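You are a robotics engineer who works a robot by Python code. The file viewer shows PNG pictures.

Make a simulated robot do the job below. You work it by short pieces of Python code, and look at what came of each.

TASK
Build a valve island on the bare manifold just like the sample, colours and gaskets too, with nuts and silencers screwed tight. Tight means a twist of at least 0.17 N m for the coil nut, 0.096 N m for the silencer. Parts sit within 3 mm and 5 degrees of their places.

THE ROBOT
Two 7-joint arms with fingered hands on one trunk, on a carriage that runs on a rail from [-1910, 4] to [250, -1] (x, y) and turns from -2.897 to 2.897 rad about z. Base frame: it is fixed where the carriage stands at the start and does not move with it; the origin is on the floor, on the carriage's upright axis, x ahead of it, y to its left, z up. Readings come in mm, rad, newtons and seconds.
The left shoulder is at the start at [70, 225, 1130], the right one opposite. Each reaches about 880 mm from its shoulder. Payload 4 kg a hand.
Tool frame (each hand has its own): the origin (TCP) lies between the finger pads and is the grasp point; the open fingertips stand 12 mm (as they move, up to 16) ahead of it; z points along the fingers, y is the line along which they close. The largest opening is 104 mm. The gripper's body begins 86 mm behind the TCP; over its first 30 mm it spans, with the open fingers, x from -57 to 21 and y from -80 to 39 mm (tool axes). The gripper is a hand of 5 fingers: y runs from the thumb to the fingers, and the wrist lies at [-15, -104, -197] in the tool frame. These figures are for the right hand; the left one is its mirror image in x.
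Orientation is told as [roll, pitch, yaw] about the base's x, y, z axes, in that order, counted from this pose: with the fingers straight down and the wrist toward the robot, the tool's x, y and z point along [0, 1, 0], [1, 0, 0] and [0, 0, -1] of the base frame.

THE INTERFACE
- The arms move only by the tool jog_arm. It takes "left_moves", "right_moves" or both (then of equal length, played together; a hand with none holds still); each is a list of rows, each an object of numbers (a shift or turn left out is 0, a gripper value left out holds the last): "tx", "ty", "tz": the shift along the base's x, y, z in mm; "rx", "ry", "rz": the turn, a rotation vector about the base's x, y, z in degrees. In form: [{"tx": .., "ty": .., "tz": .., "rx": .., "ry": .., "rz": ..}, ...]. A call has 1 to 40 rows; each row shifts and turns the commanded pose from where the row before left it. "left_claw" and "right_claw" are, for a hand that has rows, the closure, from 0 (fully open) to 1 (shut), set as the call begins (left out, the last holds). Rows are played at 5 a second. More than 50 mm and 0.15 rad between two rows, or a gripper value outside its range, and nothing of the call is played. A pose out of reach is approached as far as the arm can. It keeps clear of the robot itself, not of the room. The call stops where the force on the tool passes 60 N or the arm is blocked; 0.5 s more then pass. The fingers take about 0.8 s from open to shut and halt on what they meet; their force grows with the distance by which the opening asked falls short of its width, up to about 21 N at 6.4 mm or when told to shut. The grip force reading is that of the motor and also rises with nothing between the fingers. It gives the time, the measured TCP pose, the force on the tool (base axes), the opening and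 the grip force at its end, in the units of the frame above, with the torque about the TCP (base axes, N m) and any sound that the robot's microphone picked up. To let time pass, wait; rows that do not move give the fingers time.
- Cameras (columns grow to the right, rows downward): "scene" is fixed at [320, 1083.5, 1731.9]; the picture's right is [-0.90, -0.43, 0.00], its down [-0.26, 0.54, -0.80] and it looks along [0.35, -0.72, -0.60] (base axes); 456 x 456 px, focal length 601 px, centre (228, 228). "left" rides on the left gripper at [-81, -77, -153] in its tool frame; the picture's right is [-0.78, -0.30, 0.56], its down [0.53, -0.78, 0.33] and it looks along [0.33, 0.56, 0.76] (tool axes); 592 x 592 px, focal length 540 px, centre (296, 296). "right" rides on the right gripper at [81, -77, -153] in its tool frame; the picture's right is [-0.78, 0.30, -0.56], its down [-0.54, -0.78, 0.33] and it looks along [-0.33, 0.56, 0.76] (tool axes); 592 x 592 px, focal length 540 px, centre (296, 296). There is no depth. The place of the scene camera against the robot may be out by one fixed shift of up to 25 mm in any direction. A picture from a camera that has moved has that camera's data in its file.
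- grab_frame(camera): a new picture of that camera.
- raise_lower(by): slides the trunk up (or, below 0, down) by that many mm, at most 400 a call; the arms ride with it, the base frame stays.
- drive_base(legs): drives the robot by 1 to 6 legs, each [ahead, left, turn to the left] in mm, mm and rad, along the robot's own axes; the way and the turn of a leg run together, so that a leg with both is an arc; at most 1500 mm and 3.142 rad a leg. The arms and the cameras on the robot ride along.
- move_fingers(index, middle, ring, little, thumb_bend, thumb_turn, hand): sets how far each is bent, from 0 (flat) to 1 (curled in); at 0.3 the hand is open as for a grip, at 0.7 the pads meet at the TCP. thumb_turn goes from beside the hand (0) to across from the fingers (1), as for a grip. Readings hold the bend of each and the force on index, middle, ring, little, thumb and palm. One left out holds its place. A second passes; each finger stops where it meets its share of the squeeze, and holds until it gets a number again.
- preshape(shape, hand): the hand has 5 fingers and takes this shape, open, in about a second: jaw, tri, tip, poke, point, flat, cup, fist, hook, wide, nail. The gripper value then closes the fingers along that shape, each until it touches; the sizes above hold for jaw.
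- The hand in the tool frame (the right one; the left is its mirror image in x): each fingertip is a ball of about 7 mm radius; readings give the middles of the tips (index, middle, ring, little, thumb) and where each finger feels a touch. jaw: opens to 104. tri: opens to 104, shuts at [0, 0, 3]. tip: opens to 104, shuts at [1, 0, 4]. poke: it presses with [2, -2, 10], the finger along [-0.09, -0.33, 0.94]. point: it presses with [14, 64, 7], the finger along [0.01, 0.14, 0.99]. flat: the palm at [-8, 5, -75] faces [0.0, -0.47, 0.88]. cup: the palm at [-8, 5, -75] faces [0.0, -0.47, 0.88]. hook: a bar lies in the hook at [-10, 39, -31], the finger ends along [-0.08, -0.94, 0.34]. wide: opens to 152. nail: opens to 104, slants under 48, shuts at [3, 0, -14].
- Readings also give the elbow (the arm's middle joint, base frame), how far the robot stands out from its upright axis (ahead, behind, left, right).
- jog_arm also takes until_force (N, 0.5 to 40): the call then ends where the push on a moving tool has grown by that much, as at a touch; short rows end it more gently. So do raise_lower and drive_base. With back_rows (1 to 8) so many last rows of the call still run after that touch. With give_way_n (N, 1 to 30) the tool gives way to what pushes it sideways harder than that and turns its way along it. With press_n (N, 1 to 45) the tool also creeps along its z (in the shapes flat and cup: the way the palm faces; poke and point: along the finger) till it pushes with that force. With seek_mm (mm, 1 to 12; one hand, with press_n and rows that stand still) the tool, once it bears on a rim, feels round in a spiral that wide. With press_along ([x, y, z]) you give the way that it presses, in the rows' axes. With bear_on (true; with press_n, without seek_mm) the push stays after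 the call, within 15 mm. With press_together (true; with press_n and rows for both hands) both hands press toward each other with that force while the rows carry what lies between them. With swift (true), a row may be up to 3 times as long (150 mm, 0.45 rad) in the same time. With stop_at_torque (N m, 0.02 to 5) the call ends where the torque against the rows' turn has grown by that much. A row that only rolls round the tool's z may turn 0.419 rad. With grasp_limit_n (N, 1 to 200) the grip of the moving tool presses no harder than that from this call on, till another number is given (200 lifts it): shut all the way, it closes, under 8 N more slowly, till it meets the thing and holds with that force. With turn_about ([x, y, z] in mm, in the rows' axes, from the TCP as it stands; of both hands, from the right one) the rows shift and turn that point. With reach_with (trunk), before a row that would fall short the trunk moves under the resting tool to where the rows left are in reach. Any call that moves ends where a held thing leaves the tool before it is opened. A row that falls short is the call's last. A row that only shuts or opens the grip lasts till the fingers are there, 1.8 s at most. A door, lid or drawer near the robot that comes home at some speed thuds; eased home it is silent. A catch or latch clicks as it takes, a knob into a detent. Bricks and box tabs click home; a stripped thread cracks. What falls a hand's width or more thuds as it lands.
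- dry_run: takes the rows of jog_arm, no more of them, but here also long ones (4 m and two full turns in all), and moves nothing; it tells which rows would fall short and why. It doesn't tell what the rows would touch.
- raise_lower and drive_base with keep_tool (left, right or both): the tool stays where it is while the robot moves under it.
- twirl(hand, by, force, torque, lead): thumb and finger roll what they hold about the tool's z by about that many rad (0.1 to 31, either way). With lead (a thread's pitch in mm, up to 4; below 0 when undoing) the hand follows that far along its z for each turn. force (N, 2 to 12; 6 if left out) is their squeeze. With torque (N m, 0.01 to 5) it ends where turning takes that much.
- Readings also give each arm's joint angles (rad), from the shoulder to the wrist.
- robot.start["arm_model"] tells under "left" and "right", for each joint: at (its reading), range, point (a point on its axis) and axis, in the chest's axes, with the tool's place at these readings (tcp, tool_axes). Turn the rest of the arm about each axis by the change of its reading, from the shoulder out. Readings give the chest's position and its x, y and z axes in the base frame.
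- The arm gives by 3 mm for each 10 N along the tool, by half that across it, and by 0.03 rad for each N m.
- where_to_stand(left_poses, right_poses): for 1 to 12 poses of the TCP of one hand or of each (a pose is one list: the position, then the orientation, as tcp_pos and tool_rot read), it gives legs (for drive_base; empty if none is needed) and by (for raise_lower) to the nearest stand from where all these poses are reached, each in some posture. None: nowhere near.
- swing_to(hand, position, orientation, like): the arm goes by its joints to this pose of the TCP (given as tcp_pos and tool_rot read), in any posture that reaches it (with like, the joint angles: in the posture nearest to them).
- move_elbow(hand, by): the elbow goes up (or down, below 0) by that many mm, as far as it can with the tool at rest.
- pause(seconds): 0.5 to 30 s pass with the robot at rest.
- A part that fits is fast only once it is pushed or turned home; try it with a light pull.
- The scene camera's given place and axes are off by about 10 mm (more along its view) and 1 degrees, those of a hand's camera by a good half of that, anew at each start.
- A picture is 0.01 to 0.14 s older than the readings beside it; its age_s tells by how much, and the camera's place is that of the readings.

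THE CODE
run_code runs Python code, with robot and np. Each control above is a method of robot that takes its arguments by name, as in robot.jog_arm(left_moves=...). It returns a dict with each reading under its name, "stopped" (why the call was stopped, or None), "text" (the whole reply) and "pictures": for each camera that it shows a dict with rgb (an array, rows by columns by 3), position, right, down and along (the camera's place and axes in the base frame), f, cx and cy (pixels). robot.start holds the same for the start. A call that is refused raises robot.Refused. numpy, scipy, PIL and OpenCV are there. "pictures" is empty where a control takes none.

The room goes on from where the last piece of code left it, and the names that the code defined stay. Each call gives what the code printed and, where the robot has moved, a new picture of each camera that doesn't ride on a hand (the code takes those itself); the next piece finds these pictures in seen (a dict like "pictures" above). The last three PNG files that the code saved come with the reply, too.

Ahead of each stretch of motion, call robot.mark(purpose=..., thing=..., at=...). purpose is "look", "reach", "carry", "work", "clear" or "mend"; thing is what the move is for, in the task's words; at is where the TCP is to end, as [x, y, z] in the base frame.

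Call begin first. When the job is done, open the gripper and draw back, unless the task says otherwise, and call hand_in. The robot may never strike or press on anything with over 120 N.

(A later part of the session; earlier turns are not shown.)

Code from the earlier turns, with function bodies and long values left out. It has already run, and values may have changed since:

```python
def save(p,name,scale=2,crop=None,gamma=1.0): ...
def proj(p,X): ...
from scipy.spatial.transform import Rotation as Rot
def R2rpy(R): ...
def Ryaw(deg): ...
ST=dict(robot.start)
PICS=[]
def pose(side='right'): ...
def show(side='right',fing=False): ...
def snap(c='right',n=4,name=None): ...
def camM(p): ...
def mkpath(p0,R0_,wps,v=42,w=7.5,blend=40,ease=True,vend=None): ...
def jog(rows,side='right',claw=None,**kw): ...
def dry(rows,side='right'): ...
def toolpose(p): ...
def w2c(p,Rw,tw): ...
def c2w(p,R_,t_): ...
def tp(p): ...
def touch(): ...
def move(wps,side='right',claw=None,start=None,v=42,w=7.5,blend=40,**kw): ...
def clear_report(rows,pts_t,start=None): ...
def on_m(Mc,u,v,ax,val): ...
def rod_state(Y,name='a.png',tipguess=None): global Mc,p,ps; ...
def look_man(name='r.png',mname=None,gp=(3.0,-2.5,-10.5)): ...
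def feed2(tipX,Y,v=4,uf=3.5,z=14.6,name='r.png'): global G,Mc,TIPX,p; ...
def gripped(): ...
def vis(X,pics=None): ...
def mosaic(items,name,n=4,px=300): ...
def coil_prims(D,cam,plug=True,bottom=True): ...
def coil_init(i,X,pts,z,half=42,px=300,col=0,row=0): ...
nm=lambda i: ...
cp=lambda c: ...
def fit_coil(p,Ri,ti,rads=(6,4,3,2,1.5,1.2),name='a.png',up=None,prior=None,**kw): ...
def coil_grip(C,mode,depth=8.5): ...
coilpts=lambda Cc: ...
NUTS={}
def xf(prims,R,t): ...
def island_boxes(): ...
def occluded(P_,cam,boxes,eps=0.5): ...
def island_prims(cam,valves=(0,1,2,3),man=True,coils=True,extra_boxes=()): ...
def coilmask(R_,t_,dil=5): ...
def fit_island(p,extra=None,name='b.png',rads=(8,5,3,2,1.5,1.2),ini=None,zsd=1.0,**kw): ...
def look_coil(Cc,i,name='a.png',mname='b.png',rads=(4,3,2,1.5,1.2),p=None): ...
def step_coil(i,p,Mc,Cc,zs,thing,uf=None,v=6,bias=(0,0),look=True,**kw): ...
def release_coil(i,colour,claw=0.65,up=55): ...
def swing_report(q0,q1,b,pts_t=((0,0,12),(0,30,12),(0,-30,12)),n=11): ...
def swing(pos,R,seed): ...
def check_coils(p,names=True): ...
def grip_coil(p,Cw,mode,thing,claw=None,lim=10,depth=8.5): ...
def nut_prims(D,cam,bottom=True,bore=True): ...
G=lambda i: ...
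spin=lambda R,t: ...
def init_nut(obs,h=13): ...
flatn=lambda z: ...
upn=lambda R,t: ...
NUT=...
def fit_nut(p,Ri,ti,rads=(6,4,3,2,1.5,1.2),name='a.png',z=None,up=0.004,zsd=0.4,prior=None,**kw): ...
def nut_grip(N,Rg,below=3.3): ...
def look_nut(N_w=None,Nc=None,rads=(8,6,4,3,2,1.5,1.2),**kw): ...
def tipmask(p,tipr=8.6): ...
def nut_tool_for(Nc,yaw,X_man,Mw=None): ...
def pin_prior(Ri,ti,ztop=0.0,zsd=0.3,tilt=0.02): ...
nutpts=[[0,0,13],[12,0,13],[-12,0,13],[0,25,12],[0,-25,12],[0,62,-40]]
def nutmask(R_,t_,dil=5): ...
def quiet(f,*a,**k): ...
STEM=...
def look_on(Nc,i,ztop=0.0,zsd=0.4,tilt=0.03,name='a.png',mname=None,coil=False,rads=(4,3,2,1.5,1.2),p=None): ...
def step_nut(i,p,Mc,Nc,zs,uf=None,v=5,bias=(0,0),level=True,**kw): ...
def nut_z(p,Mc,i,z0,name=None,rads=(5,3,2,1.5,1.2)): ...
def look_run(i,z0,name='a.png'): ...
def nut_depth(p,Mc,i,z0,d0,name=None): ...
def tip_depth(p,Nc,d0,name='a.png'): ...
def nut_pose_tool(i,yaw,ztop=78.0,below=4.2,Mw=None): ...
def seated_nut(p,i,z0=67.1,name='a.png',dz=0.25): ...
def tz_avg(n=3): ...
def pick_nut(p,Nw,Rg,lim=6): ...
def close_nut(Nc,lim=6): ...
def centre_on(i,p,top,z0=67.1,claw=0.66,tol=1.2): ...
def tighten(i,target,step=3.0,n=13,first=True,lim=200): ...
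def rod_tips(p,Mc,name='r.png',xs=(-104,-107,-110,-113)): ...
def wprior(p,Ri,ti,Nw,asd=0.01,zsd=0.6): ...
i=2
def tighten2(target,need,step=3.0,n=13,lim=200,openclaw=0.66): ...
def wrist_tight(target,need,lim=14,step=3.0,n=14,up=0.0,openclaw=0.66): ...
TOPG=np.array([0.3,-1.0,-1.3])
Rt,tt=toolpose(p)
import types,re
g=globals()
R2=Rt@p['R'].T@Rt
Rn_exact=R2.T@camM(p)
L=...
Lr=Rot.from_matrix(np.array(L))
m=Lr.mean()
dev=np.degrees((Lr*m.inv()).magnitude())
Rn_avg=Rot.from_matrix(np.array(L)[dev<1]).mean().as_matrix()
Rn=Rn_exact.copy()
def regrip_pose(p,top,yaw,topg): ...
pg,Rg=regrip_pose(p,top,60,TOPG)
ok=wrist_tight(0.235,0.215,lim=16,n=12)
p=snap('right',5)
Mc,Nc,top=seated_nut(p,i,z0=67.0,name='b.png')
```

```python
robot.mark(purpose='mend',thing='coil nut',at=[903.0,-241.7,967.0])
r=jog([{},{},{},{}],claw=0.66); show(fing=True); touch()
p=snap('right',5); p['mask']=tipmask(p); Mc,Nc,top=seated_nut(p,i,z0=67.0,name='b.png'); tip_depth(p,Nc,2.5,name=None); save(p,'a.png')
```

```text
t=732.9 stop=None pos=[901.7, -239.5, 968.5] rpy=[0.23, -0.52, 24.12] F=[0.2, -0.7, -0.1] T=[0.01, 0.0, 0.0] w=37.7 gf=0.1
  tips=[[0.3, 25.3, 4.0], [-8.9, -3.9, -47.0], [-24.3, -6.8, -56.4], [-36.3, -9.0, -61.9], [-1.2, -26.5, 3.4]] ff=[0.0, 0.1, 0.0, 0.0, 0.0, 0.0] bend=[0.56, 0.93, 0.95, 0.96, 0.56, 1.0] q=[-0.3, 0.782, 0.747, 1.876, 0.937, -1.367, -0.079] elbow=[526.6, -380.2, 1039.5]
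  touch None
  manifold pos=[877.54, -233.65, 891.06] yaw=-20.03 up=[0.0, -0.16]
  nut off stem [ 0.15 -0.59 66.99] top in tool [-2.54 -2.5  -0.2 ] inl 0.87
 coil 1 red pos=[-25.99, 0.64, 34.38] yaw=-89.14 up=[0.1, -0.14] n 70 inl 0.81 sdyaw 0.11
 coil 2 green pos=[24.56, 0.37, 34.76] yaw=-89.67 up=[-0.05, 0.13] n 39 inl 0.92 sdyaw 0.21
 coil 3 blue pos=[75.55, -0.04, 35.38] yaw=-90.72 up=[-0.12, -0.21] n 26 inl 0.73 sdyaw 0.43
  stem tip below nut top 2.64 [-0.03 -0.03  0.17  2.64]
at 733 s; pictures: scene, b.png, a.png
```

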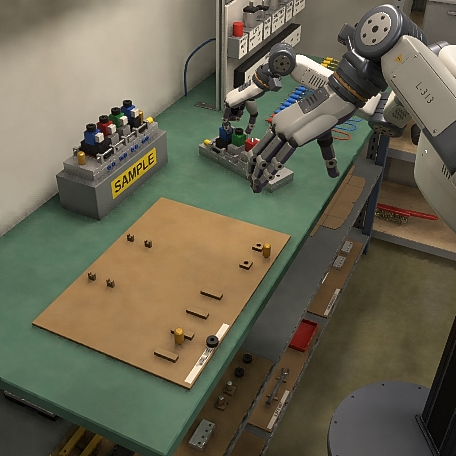

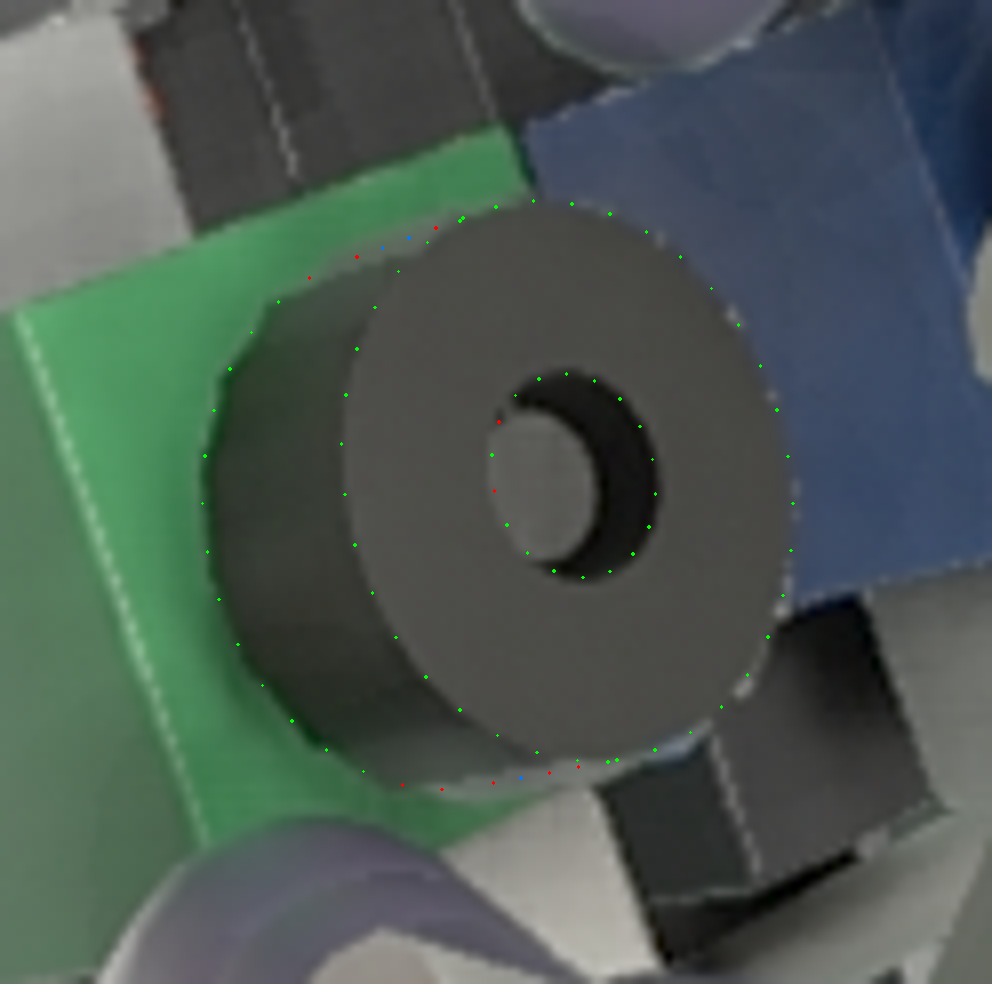

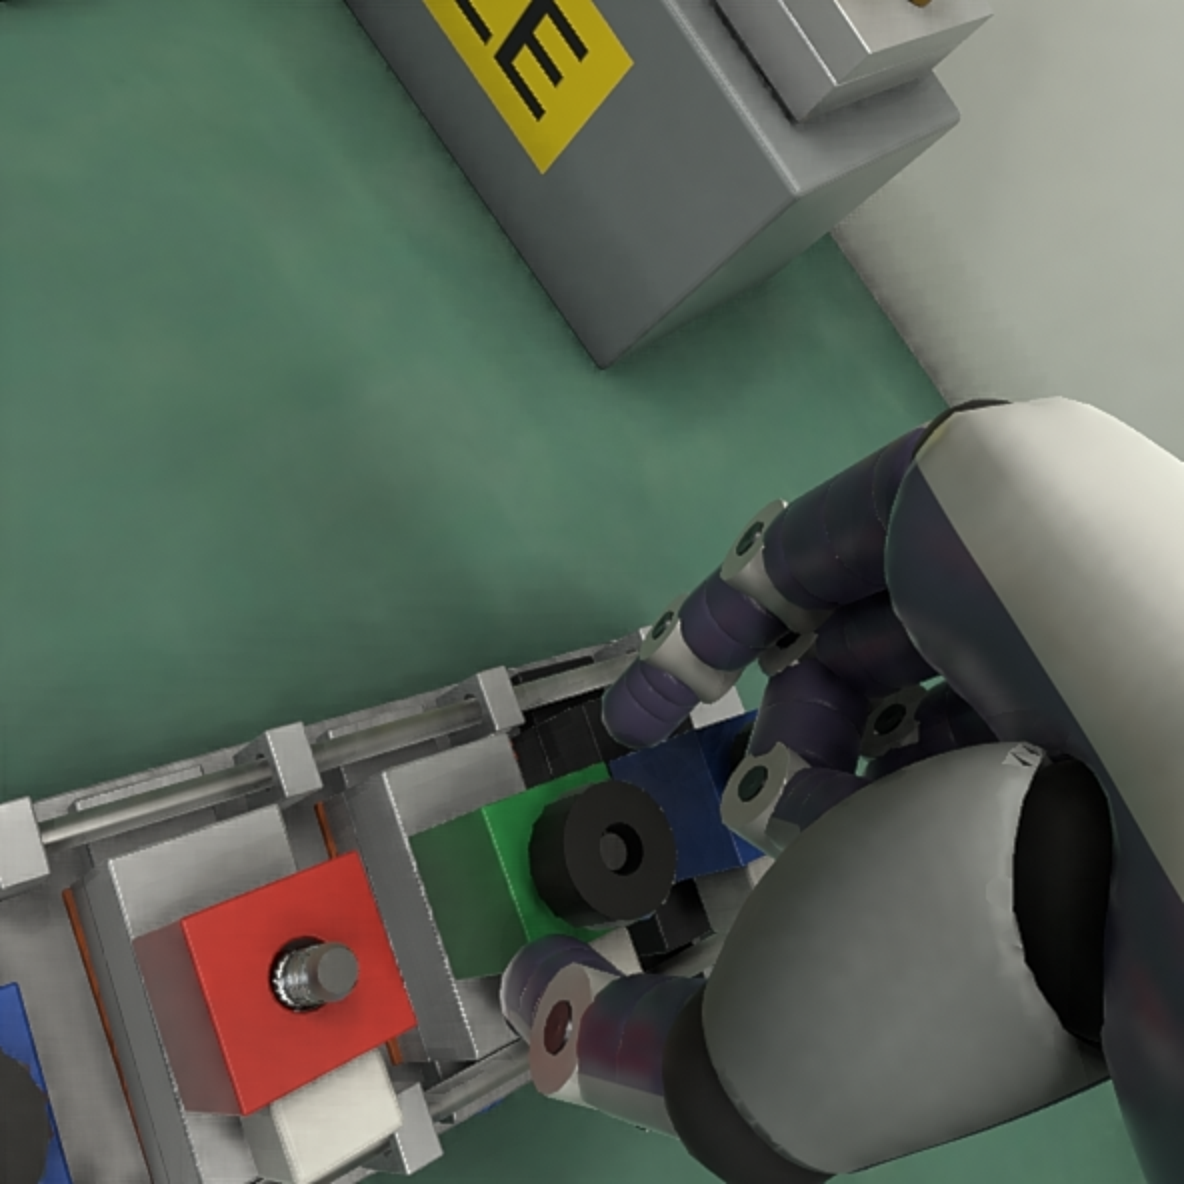

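```python
from scipy import ndimage as ndi
from PIL import Image
def _unwrap(q):
    q=dict(q); q['mask']=q.get('mask') if q.get('mask') is not None else np.zeros((592,592),bool)
    Mc_,Nc_,top_=quiet(seated_nut,q,2,z0=67.0,name=None)
    an=np.radians(np.arange(0,360,0.5)); im=q['rgb'].astype(float).mean(2); out=[]
    for z,rr in [(10.9,np.arange(9.5,13.5,0.1)),(0,np.arange(9.5,13.5,0.1))]:
        X=np.stack([np.outer(rr,np.cos(an)),np.outer(rr,np.sin(an)),np.full((len(rr),len(an)),z)],-1).reshape(-1,3)@Nc_[0].T+Nc_[1]
        u=q['f']*X[:,0]/X[:,2]+q['cx']-0.5; v=q['f']*X[:,1]/X[:,2]+q['cy']-0.5
        out.append(ndi.map_coordinates(im,[v,u],order=3).reshape(len(rr),-1))
    return np.vstack(out)
for k in range(len(PICS)-9,len(PICS)): print(k,PICS[k]['tcp'],np.round(R2rpy(PICS[k]['R']),2))
ks=[k for k in range(len(PICS)-9,len(PICS))]
ims=[]
for k in ks:
    try: ims.append(_unwrap(PICS[k])); ims.append(np.full((4,720),255.))
    except Exception as e: print(k,e)
A=np.vstack(ims); A=(np.clip(A/140,0,1)**0.7*255).astype(np.uint8); Image.fromarray(A).resize((1440,A.shape[0]*2),Image.BICUBIC).save('a.png')
```

```text
215 [ 901.9 -243.   967.9] [-0.   -0.    1.22]
216 [ 899.9 -239.9  968.7] [0.   0.   1.16]
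217 [ 901.1 -241.9  969.6] [0.   0.   1.15]
218 [ 902.3 -242.1  966.2] [ 0.   -0.    1.16]
219 [ 902.4 -242.2  965.9] [ 0.   -0.    1.16]
220 [ 902.3 -241.7  966.4] [ 0.01 -0.    0.42]
221 [ 903.  -241.7  966.8] [ 0.   -0.    1.05]
222 [ 903.2 -238.1  968.4] [ 0.   -0.01  0.42]
223 [ 901.7 -239.5  968.5] [ 0.   -0.01  0.42]
at 733 s; pictures: a.png
```

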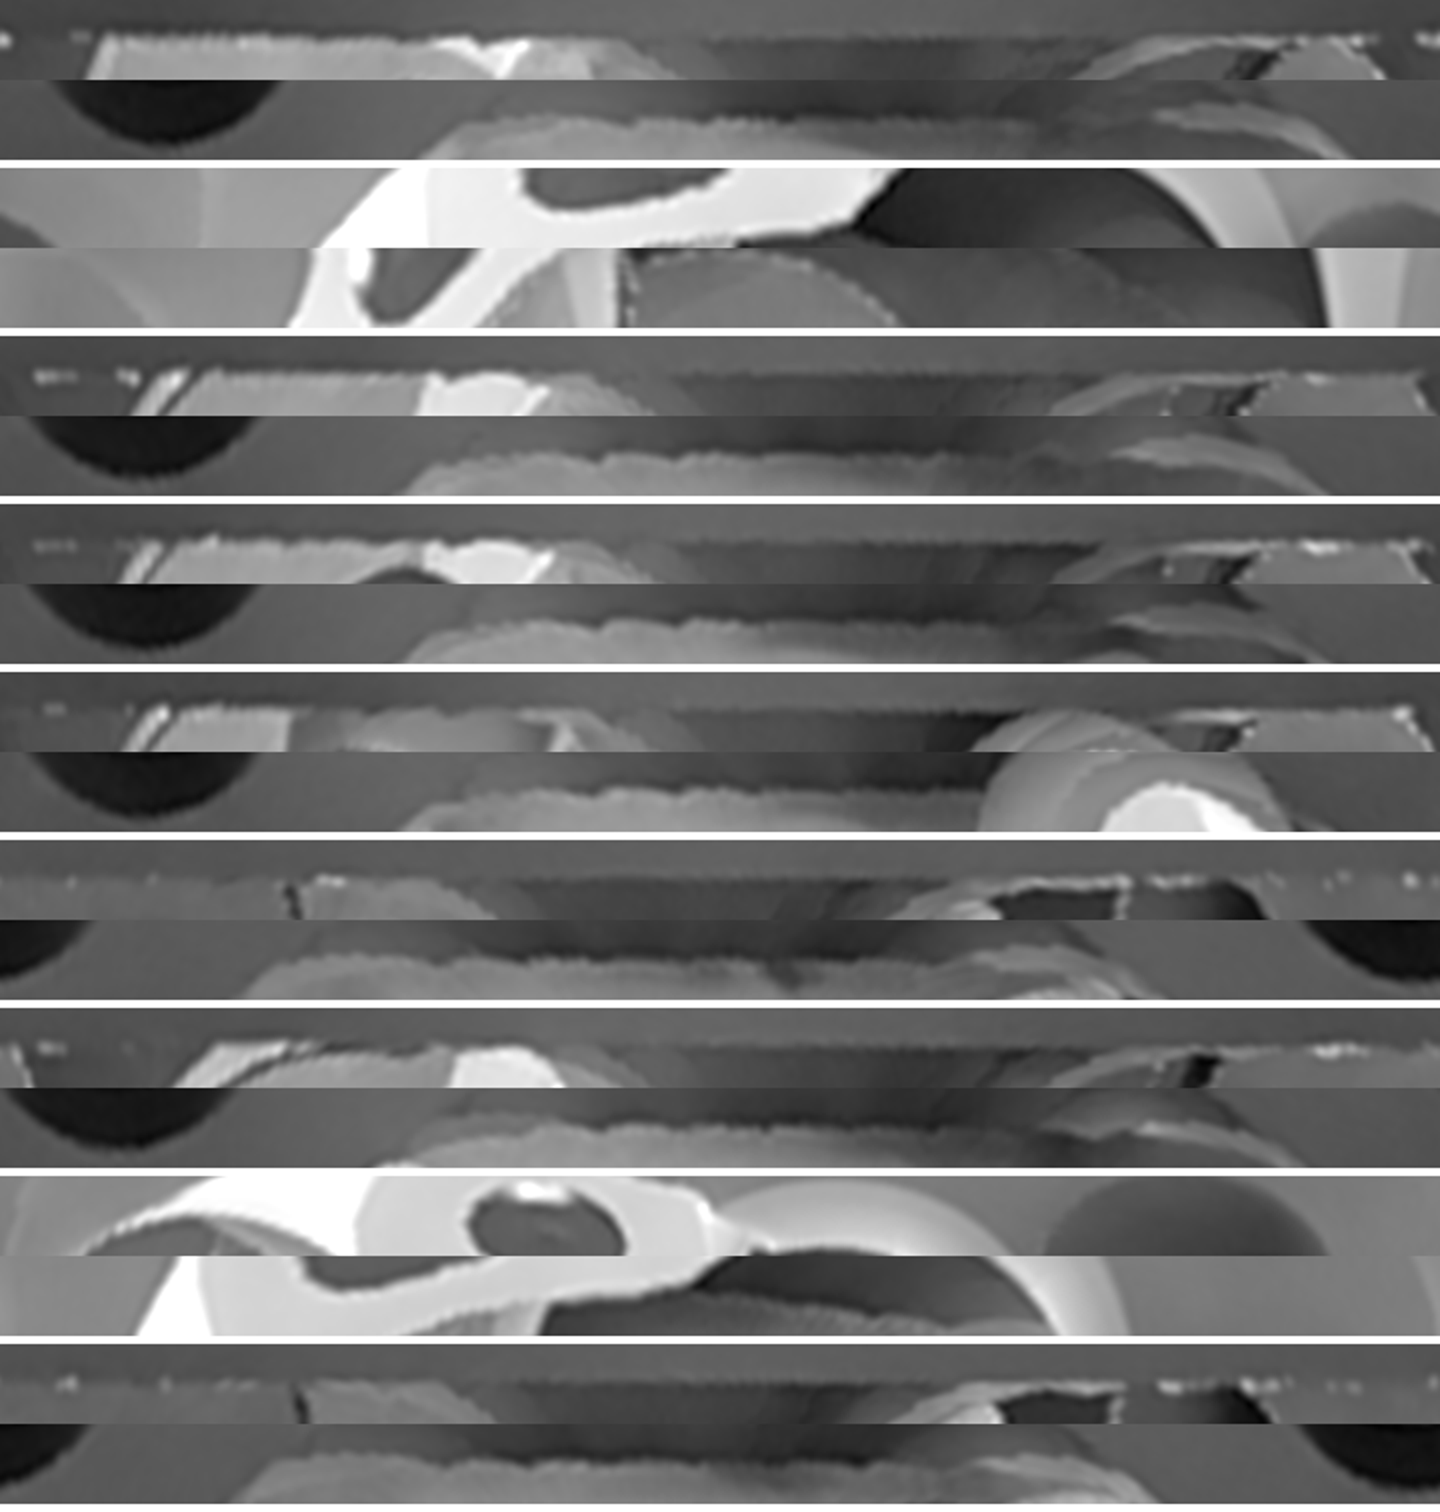

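```python
NUTS[2]=NUTS[0] if not isinstance(NUTS,(set,list)) else None
print(NUTS); print(NUT['D'])
print(ST['left_tcp_pos'],ST['left_elbow'])
P0,R0_=pose(); Rg=Ryaw(95); pre=np.array([656.2,400.5,883+62.])
wps=[(P0+[0,0,38],R0_),(np.array([800,-30,1010.]),Ryaw(62)),(np.array([700,230,990.]),Ryaw(88)),(pre+[0,-12,14],Rg),(pre,Rg)]
rows=mkpath(P0,R0_,wps,v=42,w=7.5,blend=25); print(len(rows)); print(dry(rows,'right')['text'][:300])
tipp=[[0,25,11],[0,-26,11],[0,33,4],[0,-34,4]]
clear_report(rows,tipp)
```

```text
{3: 0.237, 0: 0.25, 2: 0.25}
(array([[1., 0., 0.],
       [0., 1., 0.],
       [0., 0., 1.]]), array([656.2, 400.5, 870.2]))
[528.2, 386.2, 1281.1] [210.7, 540.5, 1380.0]
19
every row is in reach
right fingertips at the last pose, as now bent (base frame): [[654.0, 422.0, 939.0], [665.0, 394.0, 991.0], [681.0, 393.0, 1000.0], [693.0, 392.0, 1006.0], [660.0, 371.0, 941.0]]
[ 902. -239.  992.] [-0.29  0.81  0.78  1.9   0.96 -1.42 -0.05] 0.0 [ 537. -383. 1045.] held: sample 163 man 17 zmin 980 | hand: sample 155 man 87 | arm: man 223
[ 891. -217. 1007.] [-0.28  0.84  0.76  1.96  1.   -1.45 -0.05] 0.0 [ 543. -384. 1050.] held: sample 167 man 30 zmin 996 | hand: sample 150 man 102 | arm: man 228
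[ 873. -180. 1007.] [-0.27  0.84  0.7   2.02  1.04 -1.46 -0.06] 0.0 [ 546. -383. 1049.] held: sample 183 man 38 zmin 996 | hand: sample 146 man 113 | arm: man 223
[ 855. -143. 1008.] [-0.25  0.85  0.62  2.08  1.07 -1.46 -0.06] 0.0 [ 552. -380. 1050.] held: sample 203 man 57 zmin 997 | hand: sample 158 man 133 | arm: man 218
[ 838. -107. 1009.] [-0.2   0.87  0.53  2.13  1.1  -1.45 -0.07] 0.0 [ 563. -377. 1052.] held: sample 223 man 80 zmin 998 | hand: sample 175 man 142 | arm: man 215
[ 820.  -71. 1009.] [-0.14  0.89  0.41  2.16  1.12 -1.45 -0.07] 0.0 [ 577. -370. 1054.] held: sample 244 man 98 zmin 998 | hand: sample 193 man 148 | arm: man 212
[ 802.  -34. 1010.] [-0.04  0.9   0.27  2.19  1.13 -1.45 -0.07] 0.0 [ 595. -357. 1054.] held: sample 265 man 123 zmin 999 | hand: sample 211 man 161 | arm: man 207
[ 787.    3. 1007.] [ 0.08  0.87  0.12  2.2   1.09 -1.47 -0.05] 0.0 [ 611. -336. 1048.] held: sample 282 man 152 zmin 996 | hand: sample 227 man 179 | arm: man 197
[ 773.   41. 1005.] [ 0.2   0.81 -0.03  2.2   1.04 -1.5  -0.03] 0.0 [ 626. -308. 1037.] held: sample 299 man 186 zmin 994 | hand: sample 243 man 204 | arm: man 184
[ 758.   79. 1002.] [ 0.3   0.74 -0.16  2.19  0.99 -1.53 -0.03] 0.0 [ 639. -275. 1027.] held: sample 315 man 221 zmin 991 | hand: sample 259 man 227 | arm: man 166
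[743. 118. 999.] [ 0.39  0.66 -0.27  2.16  0.95 -1.55 -0.03] 0.0 [ 648. -240. 1019.] held: sample 332 man 258 zmin 988 | hand: sample 276 man 253 | arm: man 150
[729. 155. 996.] [ 0.47  0.58 -0.37  2.11  0.91 -1.56 -0.04] 0.0 [ 654. -206. 1013.] held: sample 349 man 294 zmin 985 | hand: sample 293 man 282 | arm: man 146
[714. 193. 993.] [ 0.53  0.49 -0.46  2.05  0.87 -1.57 -0.06] 0.0 [ 658. -171. 1010.] held: sample 370 man 333 zmin 982 | hand: sample 317 man 315 | arm: man 151
[700. 231. 990.] [ 0.59  0.4  -0.54  1.98  0.84 -1.56 -0.09] 0.0 [ 659. -136. 1010.] held: sample 386 man 371 zmin 979 | hand: sample 332 man 350 | arm: man 160
[689. 269. 982.] [ 0.64  0.32 -0.6   1.89  0.8  -1.53 -0.1 ] 0.0 [ 656. -104. 1010.] held: sample 400 man 409 zmin 971 | hand: sample 340 man 383 | arm: man 172
[679. 308. 975.] [ 0.68  0.23 -0.66  1.78  0.76 -1.5  -0.12] 0.0 [ 651.  -71. 1014.] held: sample 418 man 448 zmin 964 | hand: sample 354 man 418 | arm: man 190
[668. 347. 967.] [ 0.72  0.15 -0.7   1.66  0.73 -1.45 -0.15] 0.0 [ 645.  -39. 1019.] held: sample 439 man 487 zmin 956 | hand: sample 371 man 454 | arm: man 213
[658. 384. 959.] [ 0.76  0.06 -0.74  1.53  0.71 -1.4  -0.18] 0.0 [ 637.   -9. 1028.] held: sample 461 man 525 zmin 948 | hand: sample 391 man 490 | arm: man 240
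[656. 401. 945.] [ 0.77  0.03 -0.76  1.45  0.7  -1.35 -0.2 ] 0.0 [ 631.    2. 1029.] held: sample 469 man 541 zmin 934 | hand: sample 399 man 503 | arm: man 251
at 733 s; pictures: scene
```

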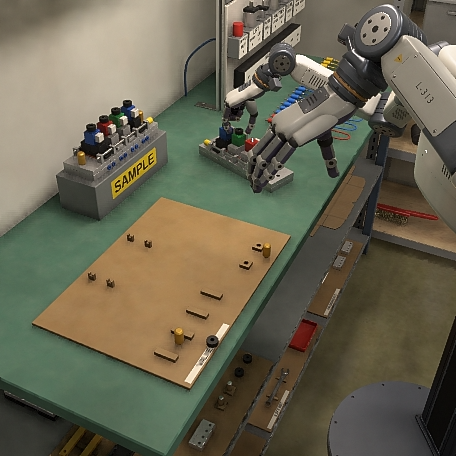

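```python
NUTS[2]=0.205
robot.mark(purpose='reach',thing='coil nut',at=[float(v) for v in pre])
move(wps,v=42,w=7.5,blend=25,claw=0.66)
p=snap('right',5); p['mask']=tipmask(p); save(p,'b.png')
Nc=fit_nut(p,*w2c(p,NUT['D'][0],np.array([656.2,400.5,872.1])),rads=(14,10,8,6,4,3,2,1.5,1.2),z=872.1)
Nw=c2w(p,*Nc); pD=p
```

```text
t=737.2 stop=None pos=[653.6, 397.8, 946.0] rpy=[-0.34, 0.52, 95.0] F=[0.7, 0.2, 0.0] T=[0.0, -0.01, 0.0] w=37.4 gf=0.0
   q [0.82, 0.082, -0.846, 1.461, 0.759, -1.312, -0.134] elbow [648.7, -8.2, 1040.6] miss [-2.6 -2.7  1. ]
  view 224 n 76 / 80 med 0.245 inl 0.84
 nut pos=[655.99, 398.47, 871.46] yaw=0.00 up=[0.08, 0.0] [0.12 0.11 0.3 ] [0.2 0.2]
   tool pos=[-2.15, 1.41, 74.4] xaxis=[-0.996, -0.087, 0.007] zaxis=[-0.006, -0.008, -1.0]
at 737 s; pictures: scene, b.png, a.png
```

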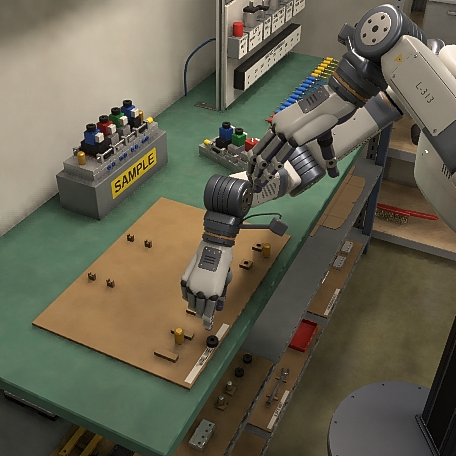

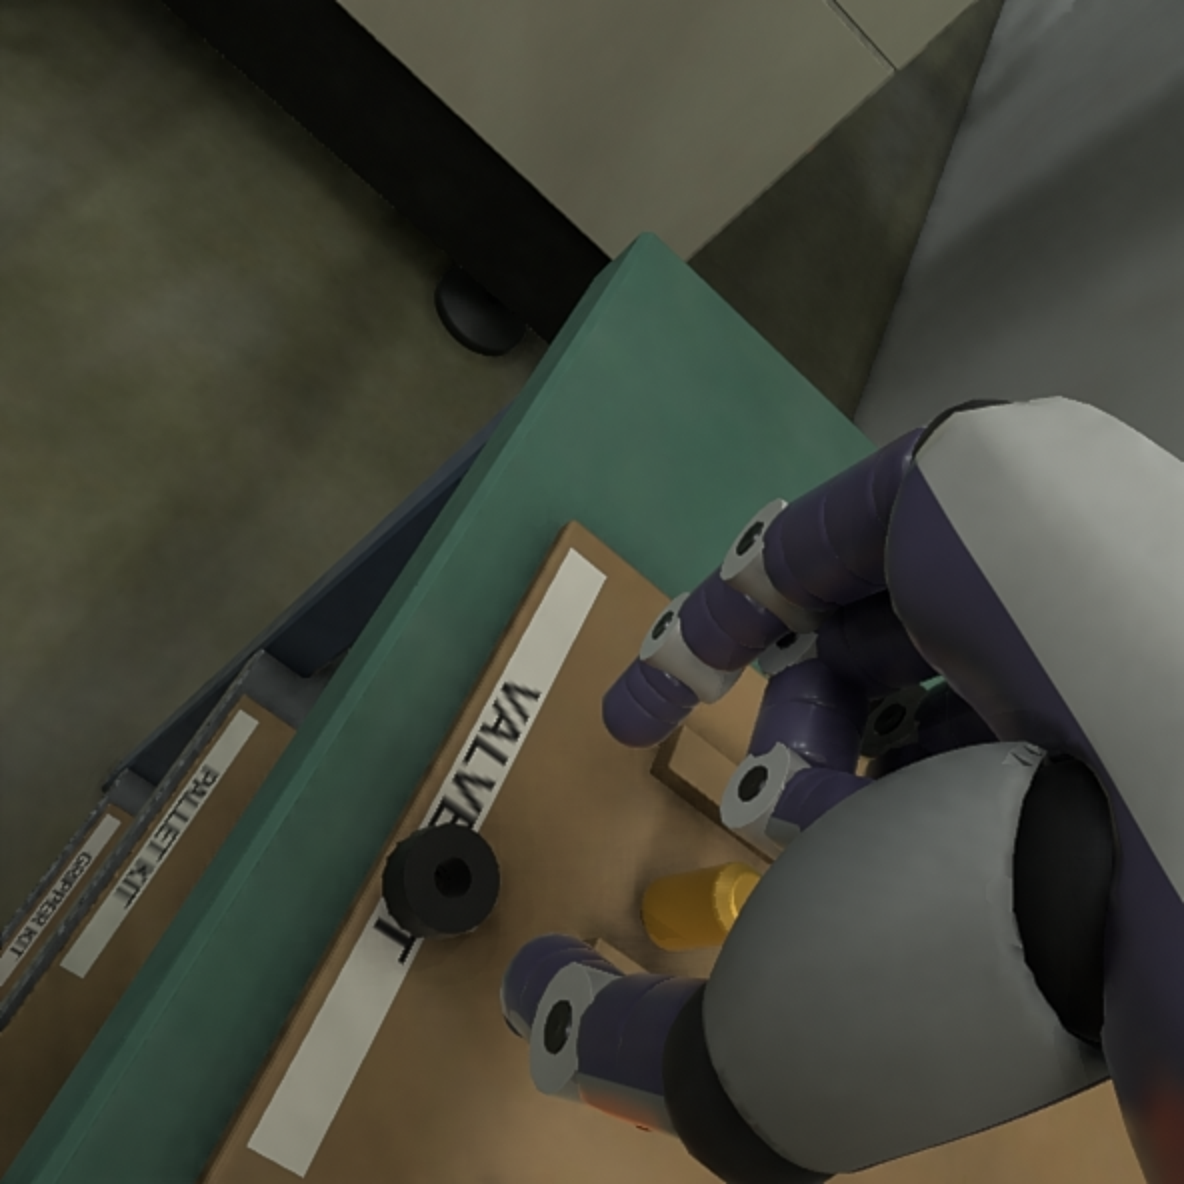

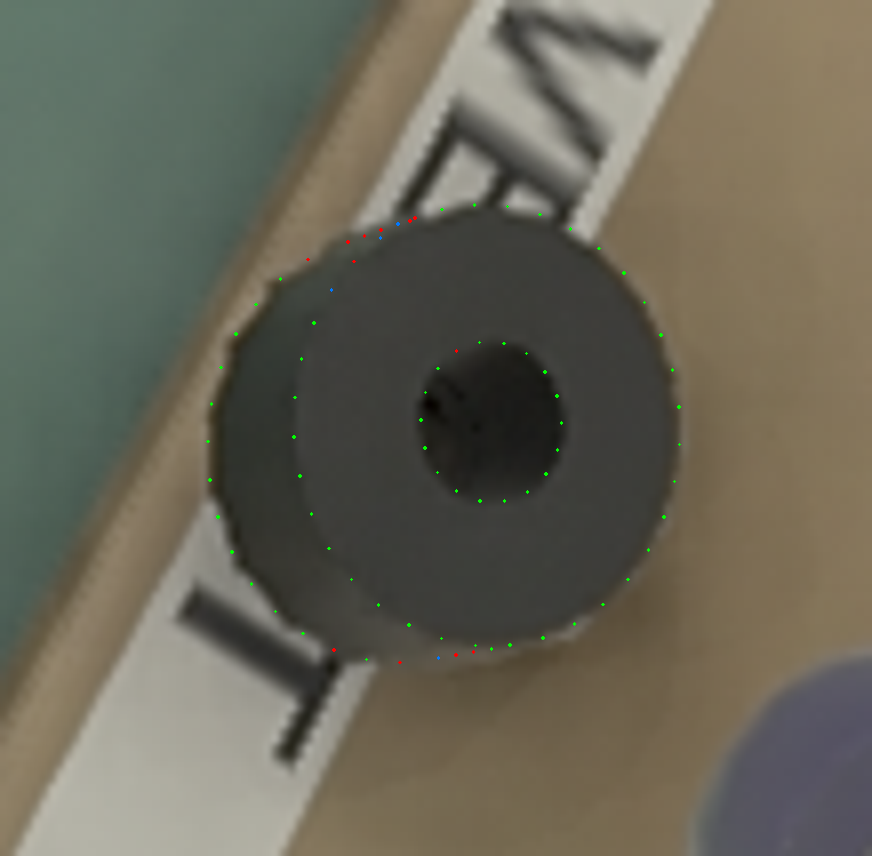

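```python
def crops(X,ks,rad=28,size=330,gamma=0.6,name='a.png',cols=4):
    ims=[]
    for k in ks:
        q=PICS[k]; u=proj(q,np.array([X],float))[0]; d=np.linalg.norm(np.array(X)-q['position']); r_=q['f']*rad/d
        im=Image.fromarray(q['rgb']).transform((size,size),Image.EXTENT,(u[0]-r_,u[1]-r_,u[0]+r_,u[1]+r_),Image.BICUBIC)
        a=(255*(np.array(im)/255.)**gamma).astype(np.uint8); import cv2; cv2.putText(a,str(k),(4,18),cv2.FONT_HERSHEY_SIMPLEX,0.6,(255,255,255),2); ims.append(a)
    while len(ims)%cols: ims.append(np.zeros_like(ims[0]))
    Image.fromarray(np.vstack([np.hstack(ims[j:j+cols]) for j in range(0,len(ims),cols)])).save(name)
def seeing(X,maxd=330):
    out=[]
    for k,q in enumerate(PICS):
        if q['rgb'].shape[0]!=592: continue
        v=np.array(X)-q['position']
        if v@q['along']<20: continue
        u=proj(q,np.array([X],float))[0]
        if 15<u[0]<577 and 15<u[1]<577 and np.linalg.norm(v)<maxd:
            a=q['rgb'][int(u[1])-3:int(u[1])+4,int(u[0])-3:int(u[0])+4].reshape(-1,3).mean(0)
            if a[0]>a[2]*2.0: out.append((k,round(float(np.linalg.norm(v)))))
    return out
s1=seeing([669,111,893],420); s2=seeing([716,423,893],420); print(s1); print(s2)
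```

```text
[(4, 419), (13, 232), (14, 195), (15, 193), (16, 195), (17, 224), (25, 199), (26, 133), (27, 167), (195, 378), (196, 353), (197, 351), (198, 351)]
[(11, 370), (12, 370), (24, 276), (50, 321), (56, 377), (157, 365), (158, 326), (207, 386), (208, 351), (209, 351), (224, 270)]
at 737 s; pictures: none, as the robot has not moved
```

```python
crops([669,111,890],[13,14,15,17,25,26,27,196],name='a.png')
crops([716,423,890],[11,24,50,157,158,207,208,224],name='b.png')
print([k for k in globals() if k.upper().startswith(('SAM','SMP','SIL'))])
```

```text
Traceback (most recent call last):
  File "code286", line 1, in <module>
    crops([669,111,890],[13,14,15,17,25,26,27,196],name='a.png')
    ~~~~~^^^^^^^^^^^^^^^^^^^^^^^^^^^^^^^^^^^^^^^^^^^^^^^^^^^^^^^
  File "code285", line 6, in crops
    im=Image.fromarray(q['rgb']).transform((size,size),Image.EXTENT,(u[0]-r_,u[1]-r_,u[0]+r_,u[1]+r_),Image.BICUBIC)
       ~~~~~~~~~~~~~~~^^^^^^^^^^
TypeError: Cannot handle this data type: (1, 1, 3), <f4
at 737 s; pictures: none, as the robot has not moved
```

```python
mosaic([(k,np.array([669,111,890.]),30) for k in [13,14,15,17,25,26,27,196]],'a.png',n=4,px=330)
mosaic([(k,np.array([716,423,890.]),30) for k in [11,24,50,157,158,207,208,224]],'b.png',n=4,px=330)
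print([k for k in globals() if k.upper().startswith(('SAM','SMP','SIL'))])
```

```text
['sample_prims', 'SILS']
at 737 s; pictures: a.png, b.png
```

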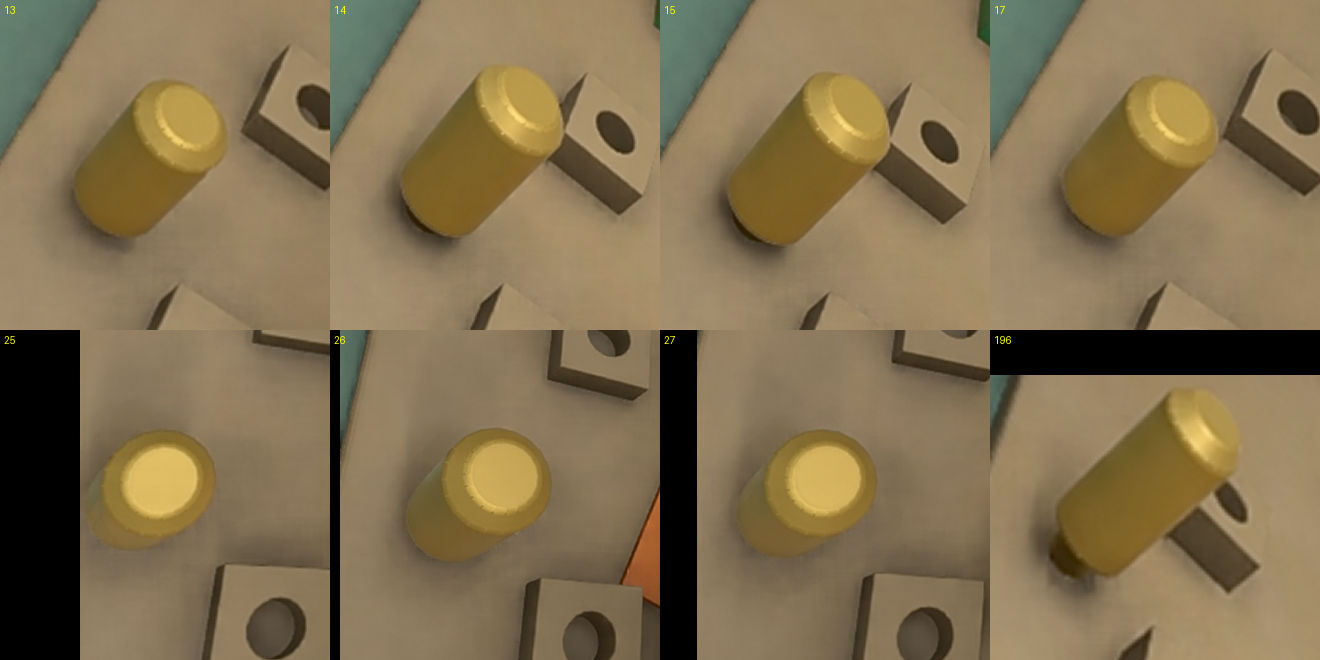

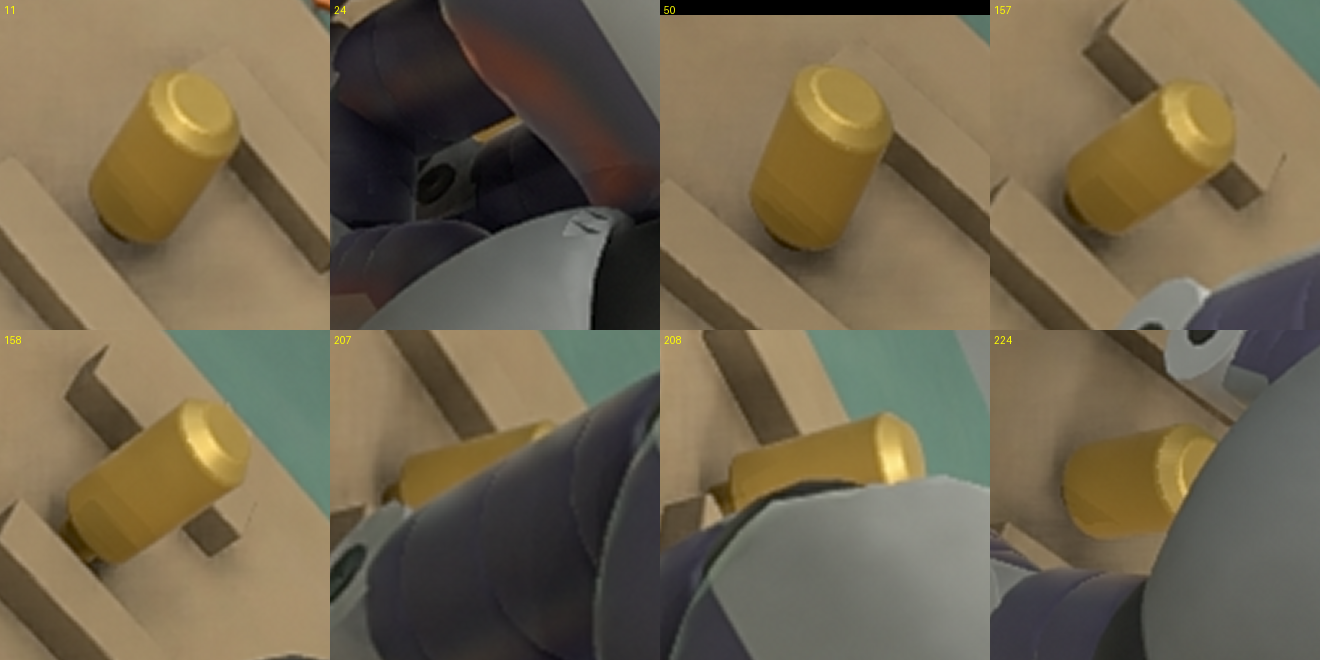

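```python
p,Nc=pick_nut(p,Nw,Rg)
```

```text
t=738.8 stop=None pos=[658.5, 400.8, 880.9] rpy=[-0.06, 0.06, 94.88] F=[0.2, 1.0, -0.3] T=[0.01, 0.01, -0.02] w=37.4 gf=0.0
   q [0.75, 0.079, -0.871, 1.347, 0.742, -1.164, -0.216] elbow [633.7, -13.9, 1022.2] miss [ 2.38  1.32 -3.36]
  touch None
  view 225 n 74 / 80 med 0.226 inl 0.77
 nut pos=[656.3, 398.94, 870.88] yaw=0.00 up=[0.01, 0.0] [0.13 0.12 0.23] [0.21 0.21]
   tool pos=[2.39, -1.44, 10.95] xaxis=[-0.996, -0.085, 0.001] zaxis=[-0.001, -0.001, -1.0]
top in tool [ 2.38 -1.45  0.05] error [ 1.78 -0.25 -0.05]
t=739.3 stop=None pos=[657.9, 399.7, 882.0] rpy=[-0.06, 0.06, 94.88] F=[0.8, -0.3, -0.3] T=[-0.02, -0.04, 0.01] w=37.4 gf=0.1
  view 226 n 73 / 80 med 0.215 inl 0.79
 nut pos=[656.48, 398.42, 871.44] yaw=0.00 up=[0.38, -0.51] [0.16 0.15 0.26] [0.35 0.32]
   tool pos=[1.52, -1.4, 10.48] xaxis=[-0.996, -0.085, 0.007] zaxis=[-0.007, -0.009, -1.0]
top in tool [ 1.45 -1.5  -0.42]
at 739 s; pictures: scene, a.png
```

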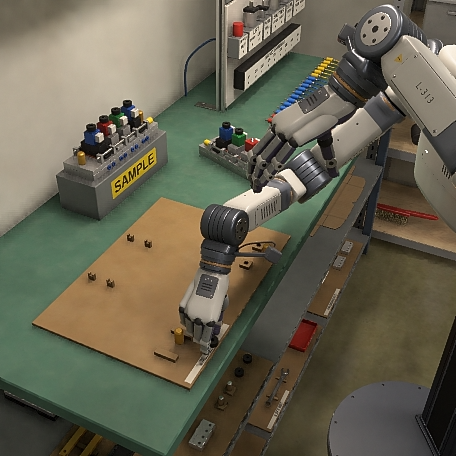

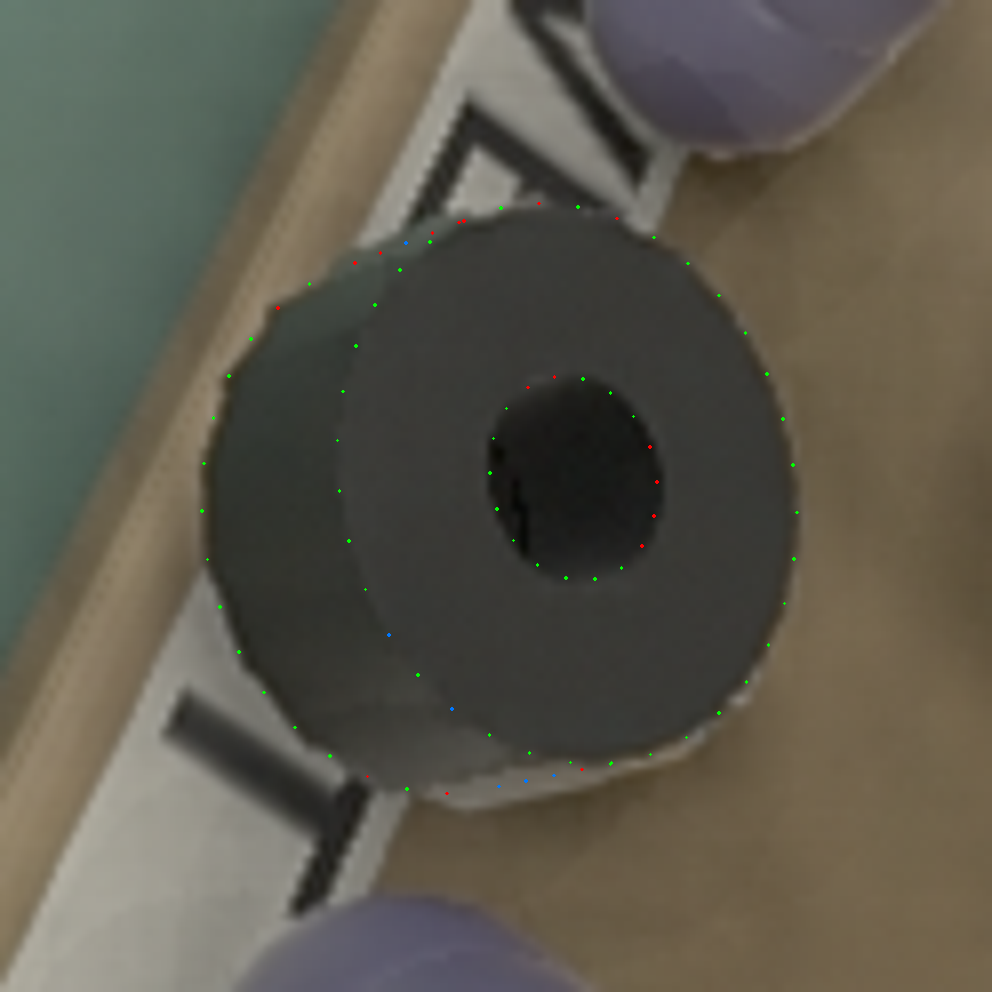

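```python
p,Nc=close_nut(Nc)
i=1
pt,Rt=nut_tool_for(Nc,70,np.r_[STEM[i][:2],84]); print(pt)
P0,R0_=pose()
wps=[(P0+[0,0,45],R0_),(np.array([700,200,985.]),Ryaw(88)),(np.array([785,-40,1004.]),Ryaw(76)),(pt+[0,0,17],Rt),(pt,Rt)]
rows=mkpath(P0,R0_,wps,v=42,w=7,blend=25); print(len(rows)); print(dry(rows,'right')['text'][:100])
clear_report(rows,nutpts)
```

```text
t=741.3 stop=None pos=[658.0, 399.7, 882.1] rpy=[-0.06, 0.06, 94.88] F=[-0.2, 0.1, -1.2] T=[-0.02, -0.02, 0.01] w=19.6 gf=5.6
  touch [[0.0, 9.3, 3.9], None, None, None, [0.5, -13.8, 3.8]]
  view 227 n 59 / 80 med 0.163 inl 0.85
 nut pos=[657.13, 397.91, 871.16] yaw=-0.01 up=[-0.44, -0.61] [0.13 0.12 0.21] [0.36 0.32]
   tool pos=[0.97, -1.97, 10.82] xaxis=[-0.996, -0.085, -0.007] zaxis=[0.008, -0.01, -1.0]
[ 855.6  -224.08  985.91]
19
every row is in reach
right fingertips at the last pose, as now bent (base frame): [[860.0, -211.0, 
[658. 400. 904.] [ 0.77  0.08 -0.86  1.39  0.75 -1.21 -0.19] 0.0 [ 639.  -12. 1029.] held: sample 472 man 548 zmin 891 | hand: sample 397 man 493 | arm: man 237
[661. 384. 932.] [ 0.78  0.12 -0.84  1.49  0.76 -1.29 -0.15] 0.0 [ 649.  -23. 1033.] held: sample 462 man 532 zmin 919 | hand: sample 388 man 482 | arm: man 226
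[669. 345. 943.] [ 0.74  0.22 -0.8   1.63  0.78 -1.34 -0.11] 0.0 [ 658.  -56. 1026.] held: sample 440 man 493 zmin 930 | hand: sample 369 man 446 | arm: man 198
[677. 308. 954.] [ 0.7   0.31 -0.76  1.76  0.8  -1.38 -0.08] 0.0 [ 665.  -89. 1023.] held: sample 419 man 455 zmin 941 | hand: sample 354 man 411 | arm: man 177
[685. 270. 965.] [ 0.67  0.4  -0.71  1.87  0.84 -1.42 -0.06] 0.0 [ 670. -121. 1023.] held: sample 400 man 417 zmin 952 | hand: sample 343 man 378 | arm: man 163
[693. 233. 976.] [ 0.63  0.49 -0.66  1.97  0.89 -1.44 -0.04] 0.0 [ 674. -155. 1026.] held: sample 384 man 380 zmin 963 | hand: sample 336 man 346 | arm: man 151
[702. 195. 985.] [ 0.58  0.58 -0.59  2.06  0.94 -1.45 -0.03] 0.0 [ 675. -190. 1031.] held: sample 370 man 343 zmin 972 | hand: sample 330 man 316 | arm: man 144
[715. 157. 988.] [ 0.52  0.69 -0.5   2.11  1.   -1.44 -0.04] 0.0 [ 671. -229. 1039.] held: sample 356 man 304 zmin 975 | hand: sample 311 man 283 | arm: man 148
[729. 119. 991.] [ 0.44  0.79 -0.41  2.15  1.07 -1.41 -0.06] 0.0 [ 665. -267. 1050.] held: sample 342 man 266 zmin 978 | hand: sample 295 man 253 | arm: man 162
[742.  81. 994.] [ 0.34  0.89 -0.3   2.18  1.14 -1.36 -0.1 ] 0.0 [ 655. -305. 1065.] held: sample 329 man 228 zmin 981 | hand: sample 280 man 227 | arm: man 182
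[755.  44. 997.] [ 0.21  0.98 -0.16  2.19  1.22 -1.32 -0.14] 0.0 [ 641. -340. 1082.] held: sample 316 man 191 zmin 984 | hand: sample 266 man 206 | arm: man 199
[ 769.    5. 1000.] [ 0.04  1.04  0.03  2.18  1.3  -1.29 -0.21] 0.0 [ 622. -369. 1094.] held: sample 301 man 154 zmin 987 | hand: sample 251 man 179 | arm: man 211
[ 782.  -32. 1003.] [-0.12  1.03  0.24  2.16  1.35 -1.32 -0.3 ] 0.0 [ 600. -385. 1093.] held: sample 286 man 121 zmin 990 | hand: sample 237 man 159 | arm: man 217
[ 796.  -69. 1004.] [-0.22  1.    0.41  2.11  1.39 -1.37 -0.4 ] 0.0 [ 580. -393. 1087.] held: sample 271 man 92 zmin 991 | hand: sample 222 man 146 | arm: man 217
[ 811. -107. 1004.] [-0.29  0.96  0.55  2.05  1.43 -1.42 -0.5 ] 0.0 [ 565. -399. 1082.] held: sample 255 man 72 zmin 991 | hand: sample 207 man 138 | arm: man 220
[ 825. -144. 1003.] [-0.34  0.94  0.65  1.98  1.46 -1.46 -0.6 ] 0.0 [ 554. -402. 1080.] held: sample 240 man 45 zmin 990 | hand: sample 192 man 137 | arm: man 225
[ 839. -182. 1003.] [-0.36  0.93  0.74  1.89  1.49 -1.5  -0.7 ] 0.0 [ 548. -405. 1080.] held: sample 224 man 26 zmin 990 | hand: sample 177 man 124 | arm: man 234
[ 853. -218. 1002.] [-0.38  0.93  0.8   1.79  1.51 -1.53 -0.78] 0.0 [ 546. -407. 1082.] held: sample 209 man 23 zmin 989 | hand: sample 165 man 107 | arm: man 246
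[ 856. -224.  986.] [-0.38  0.92  0.79  1.77  1.49 -1.51 -0.82] 0.0 [ 542. -406. 1077.] held: sample 206 man 7 zmin 973 | hand: sample 164 man 90 | arm: man 236
at 741 s; pictures: scene, a.png
```

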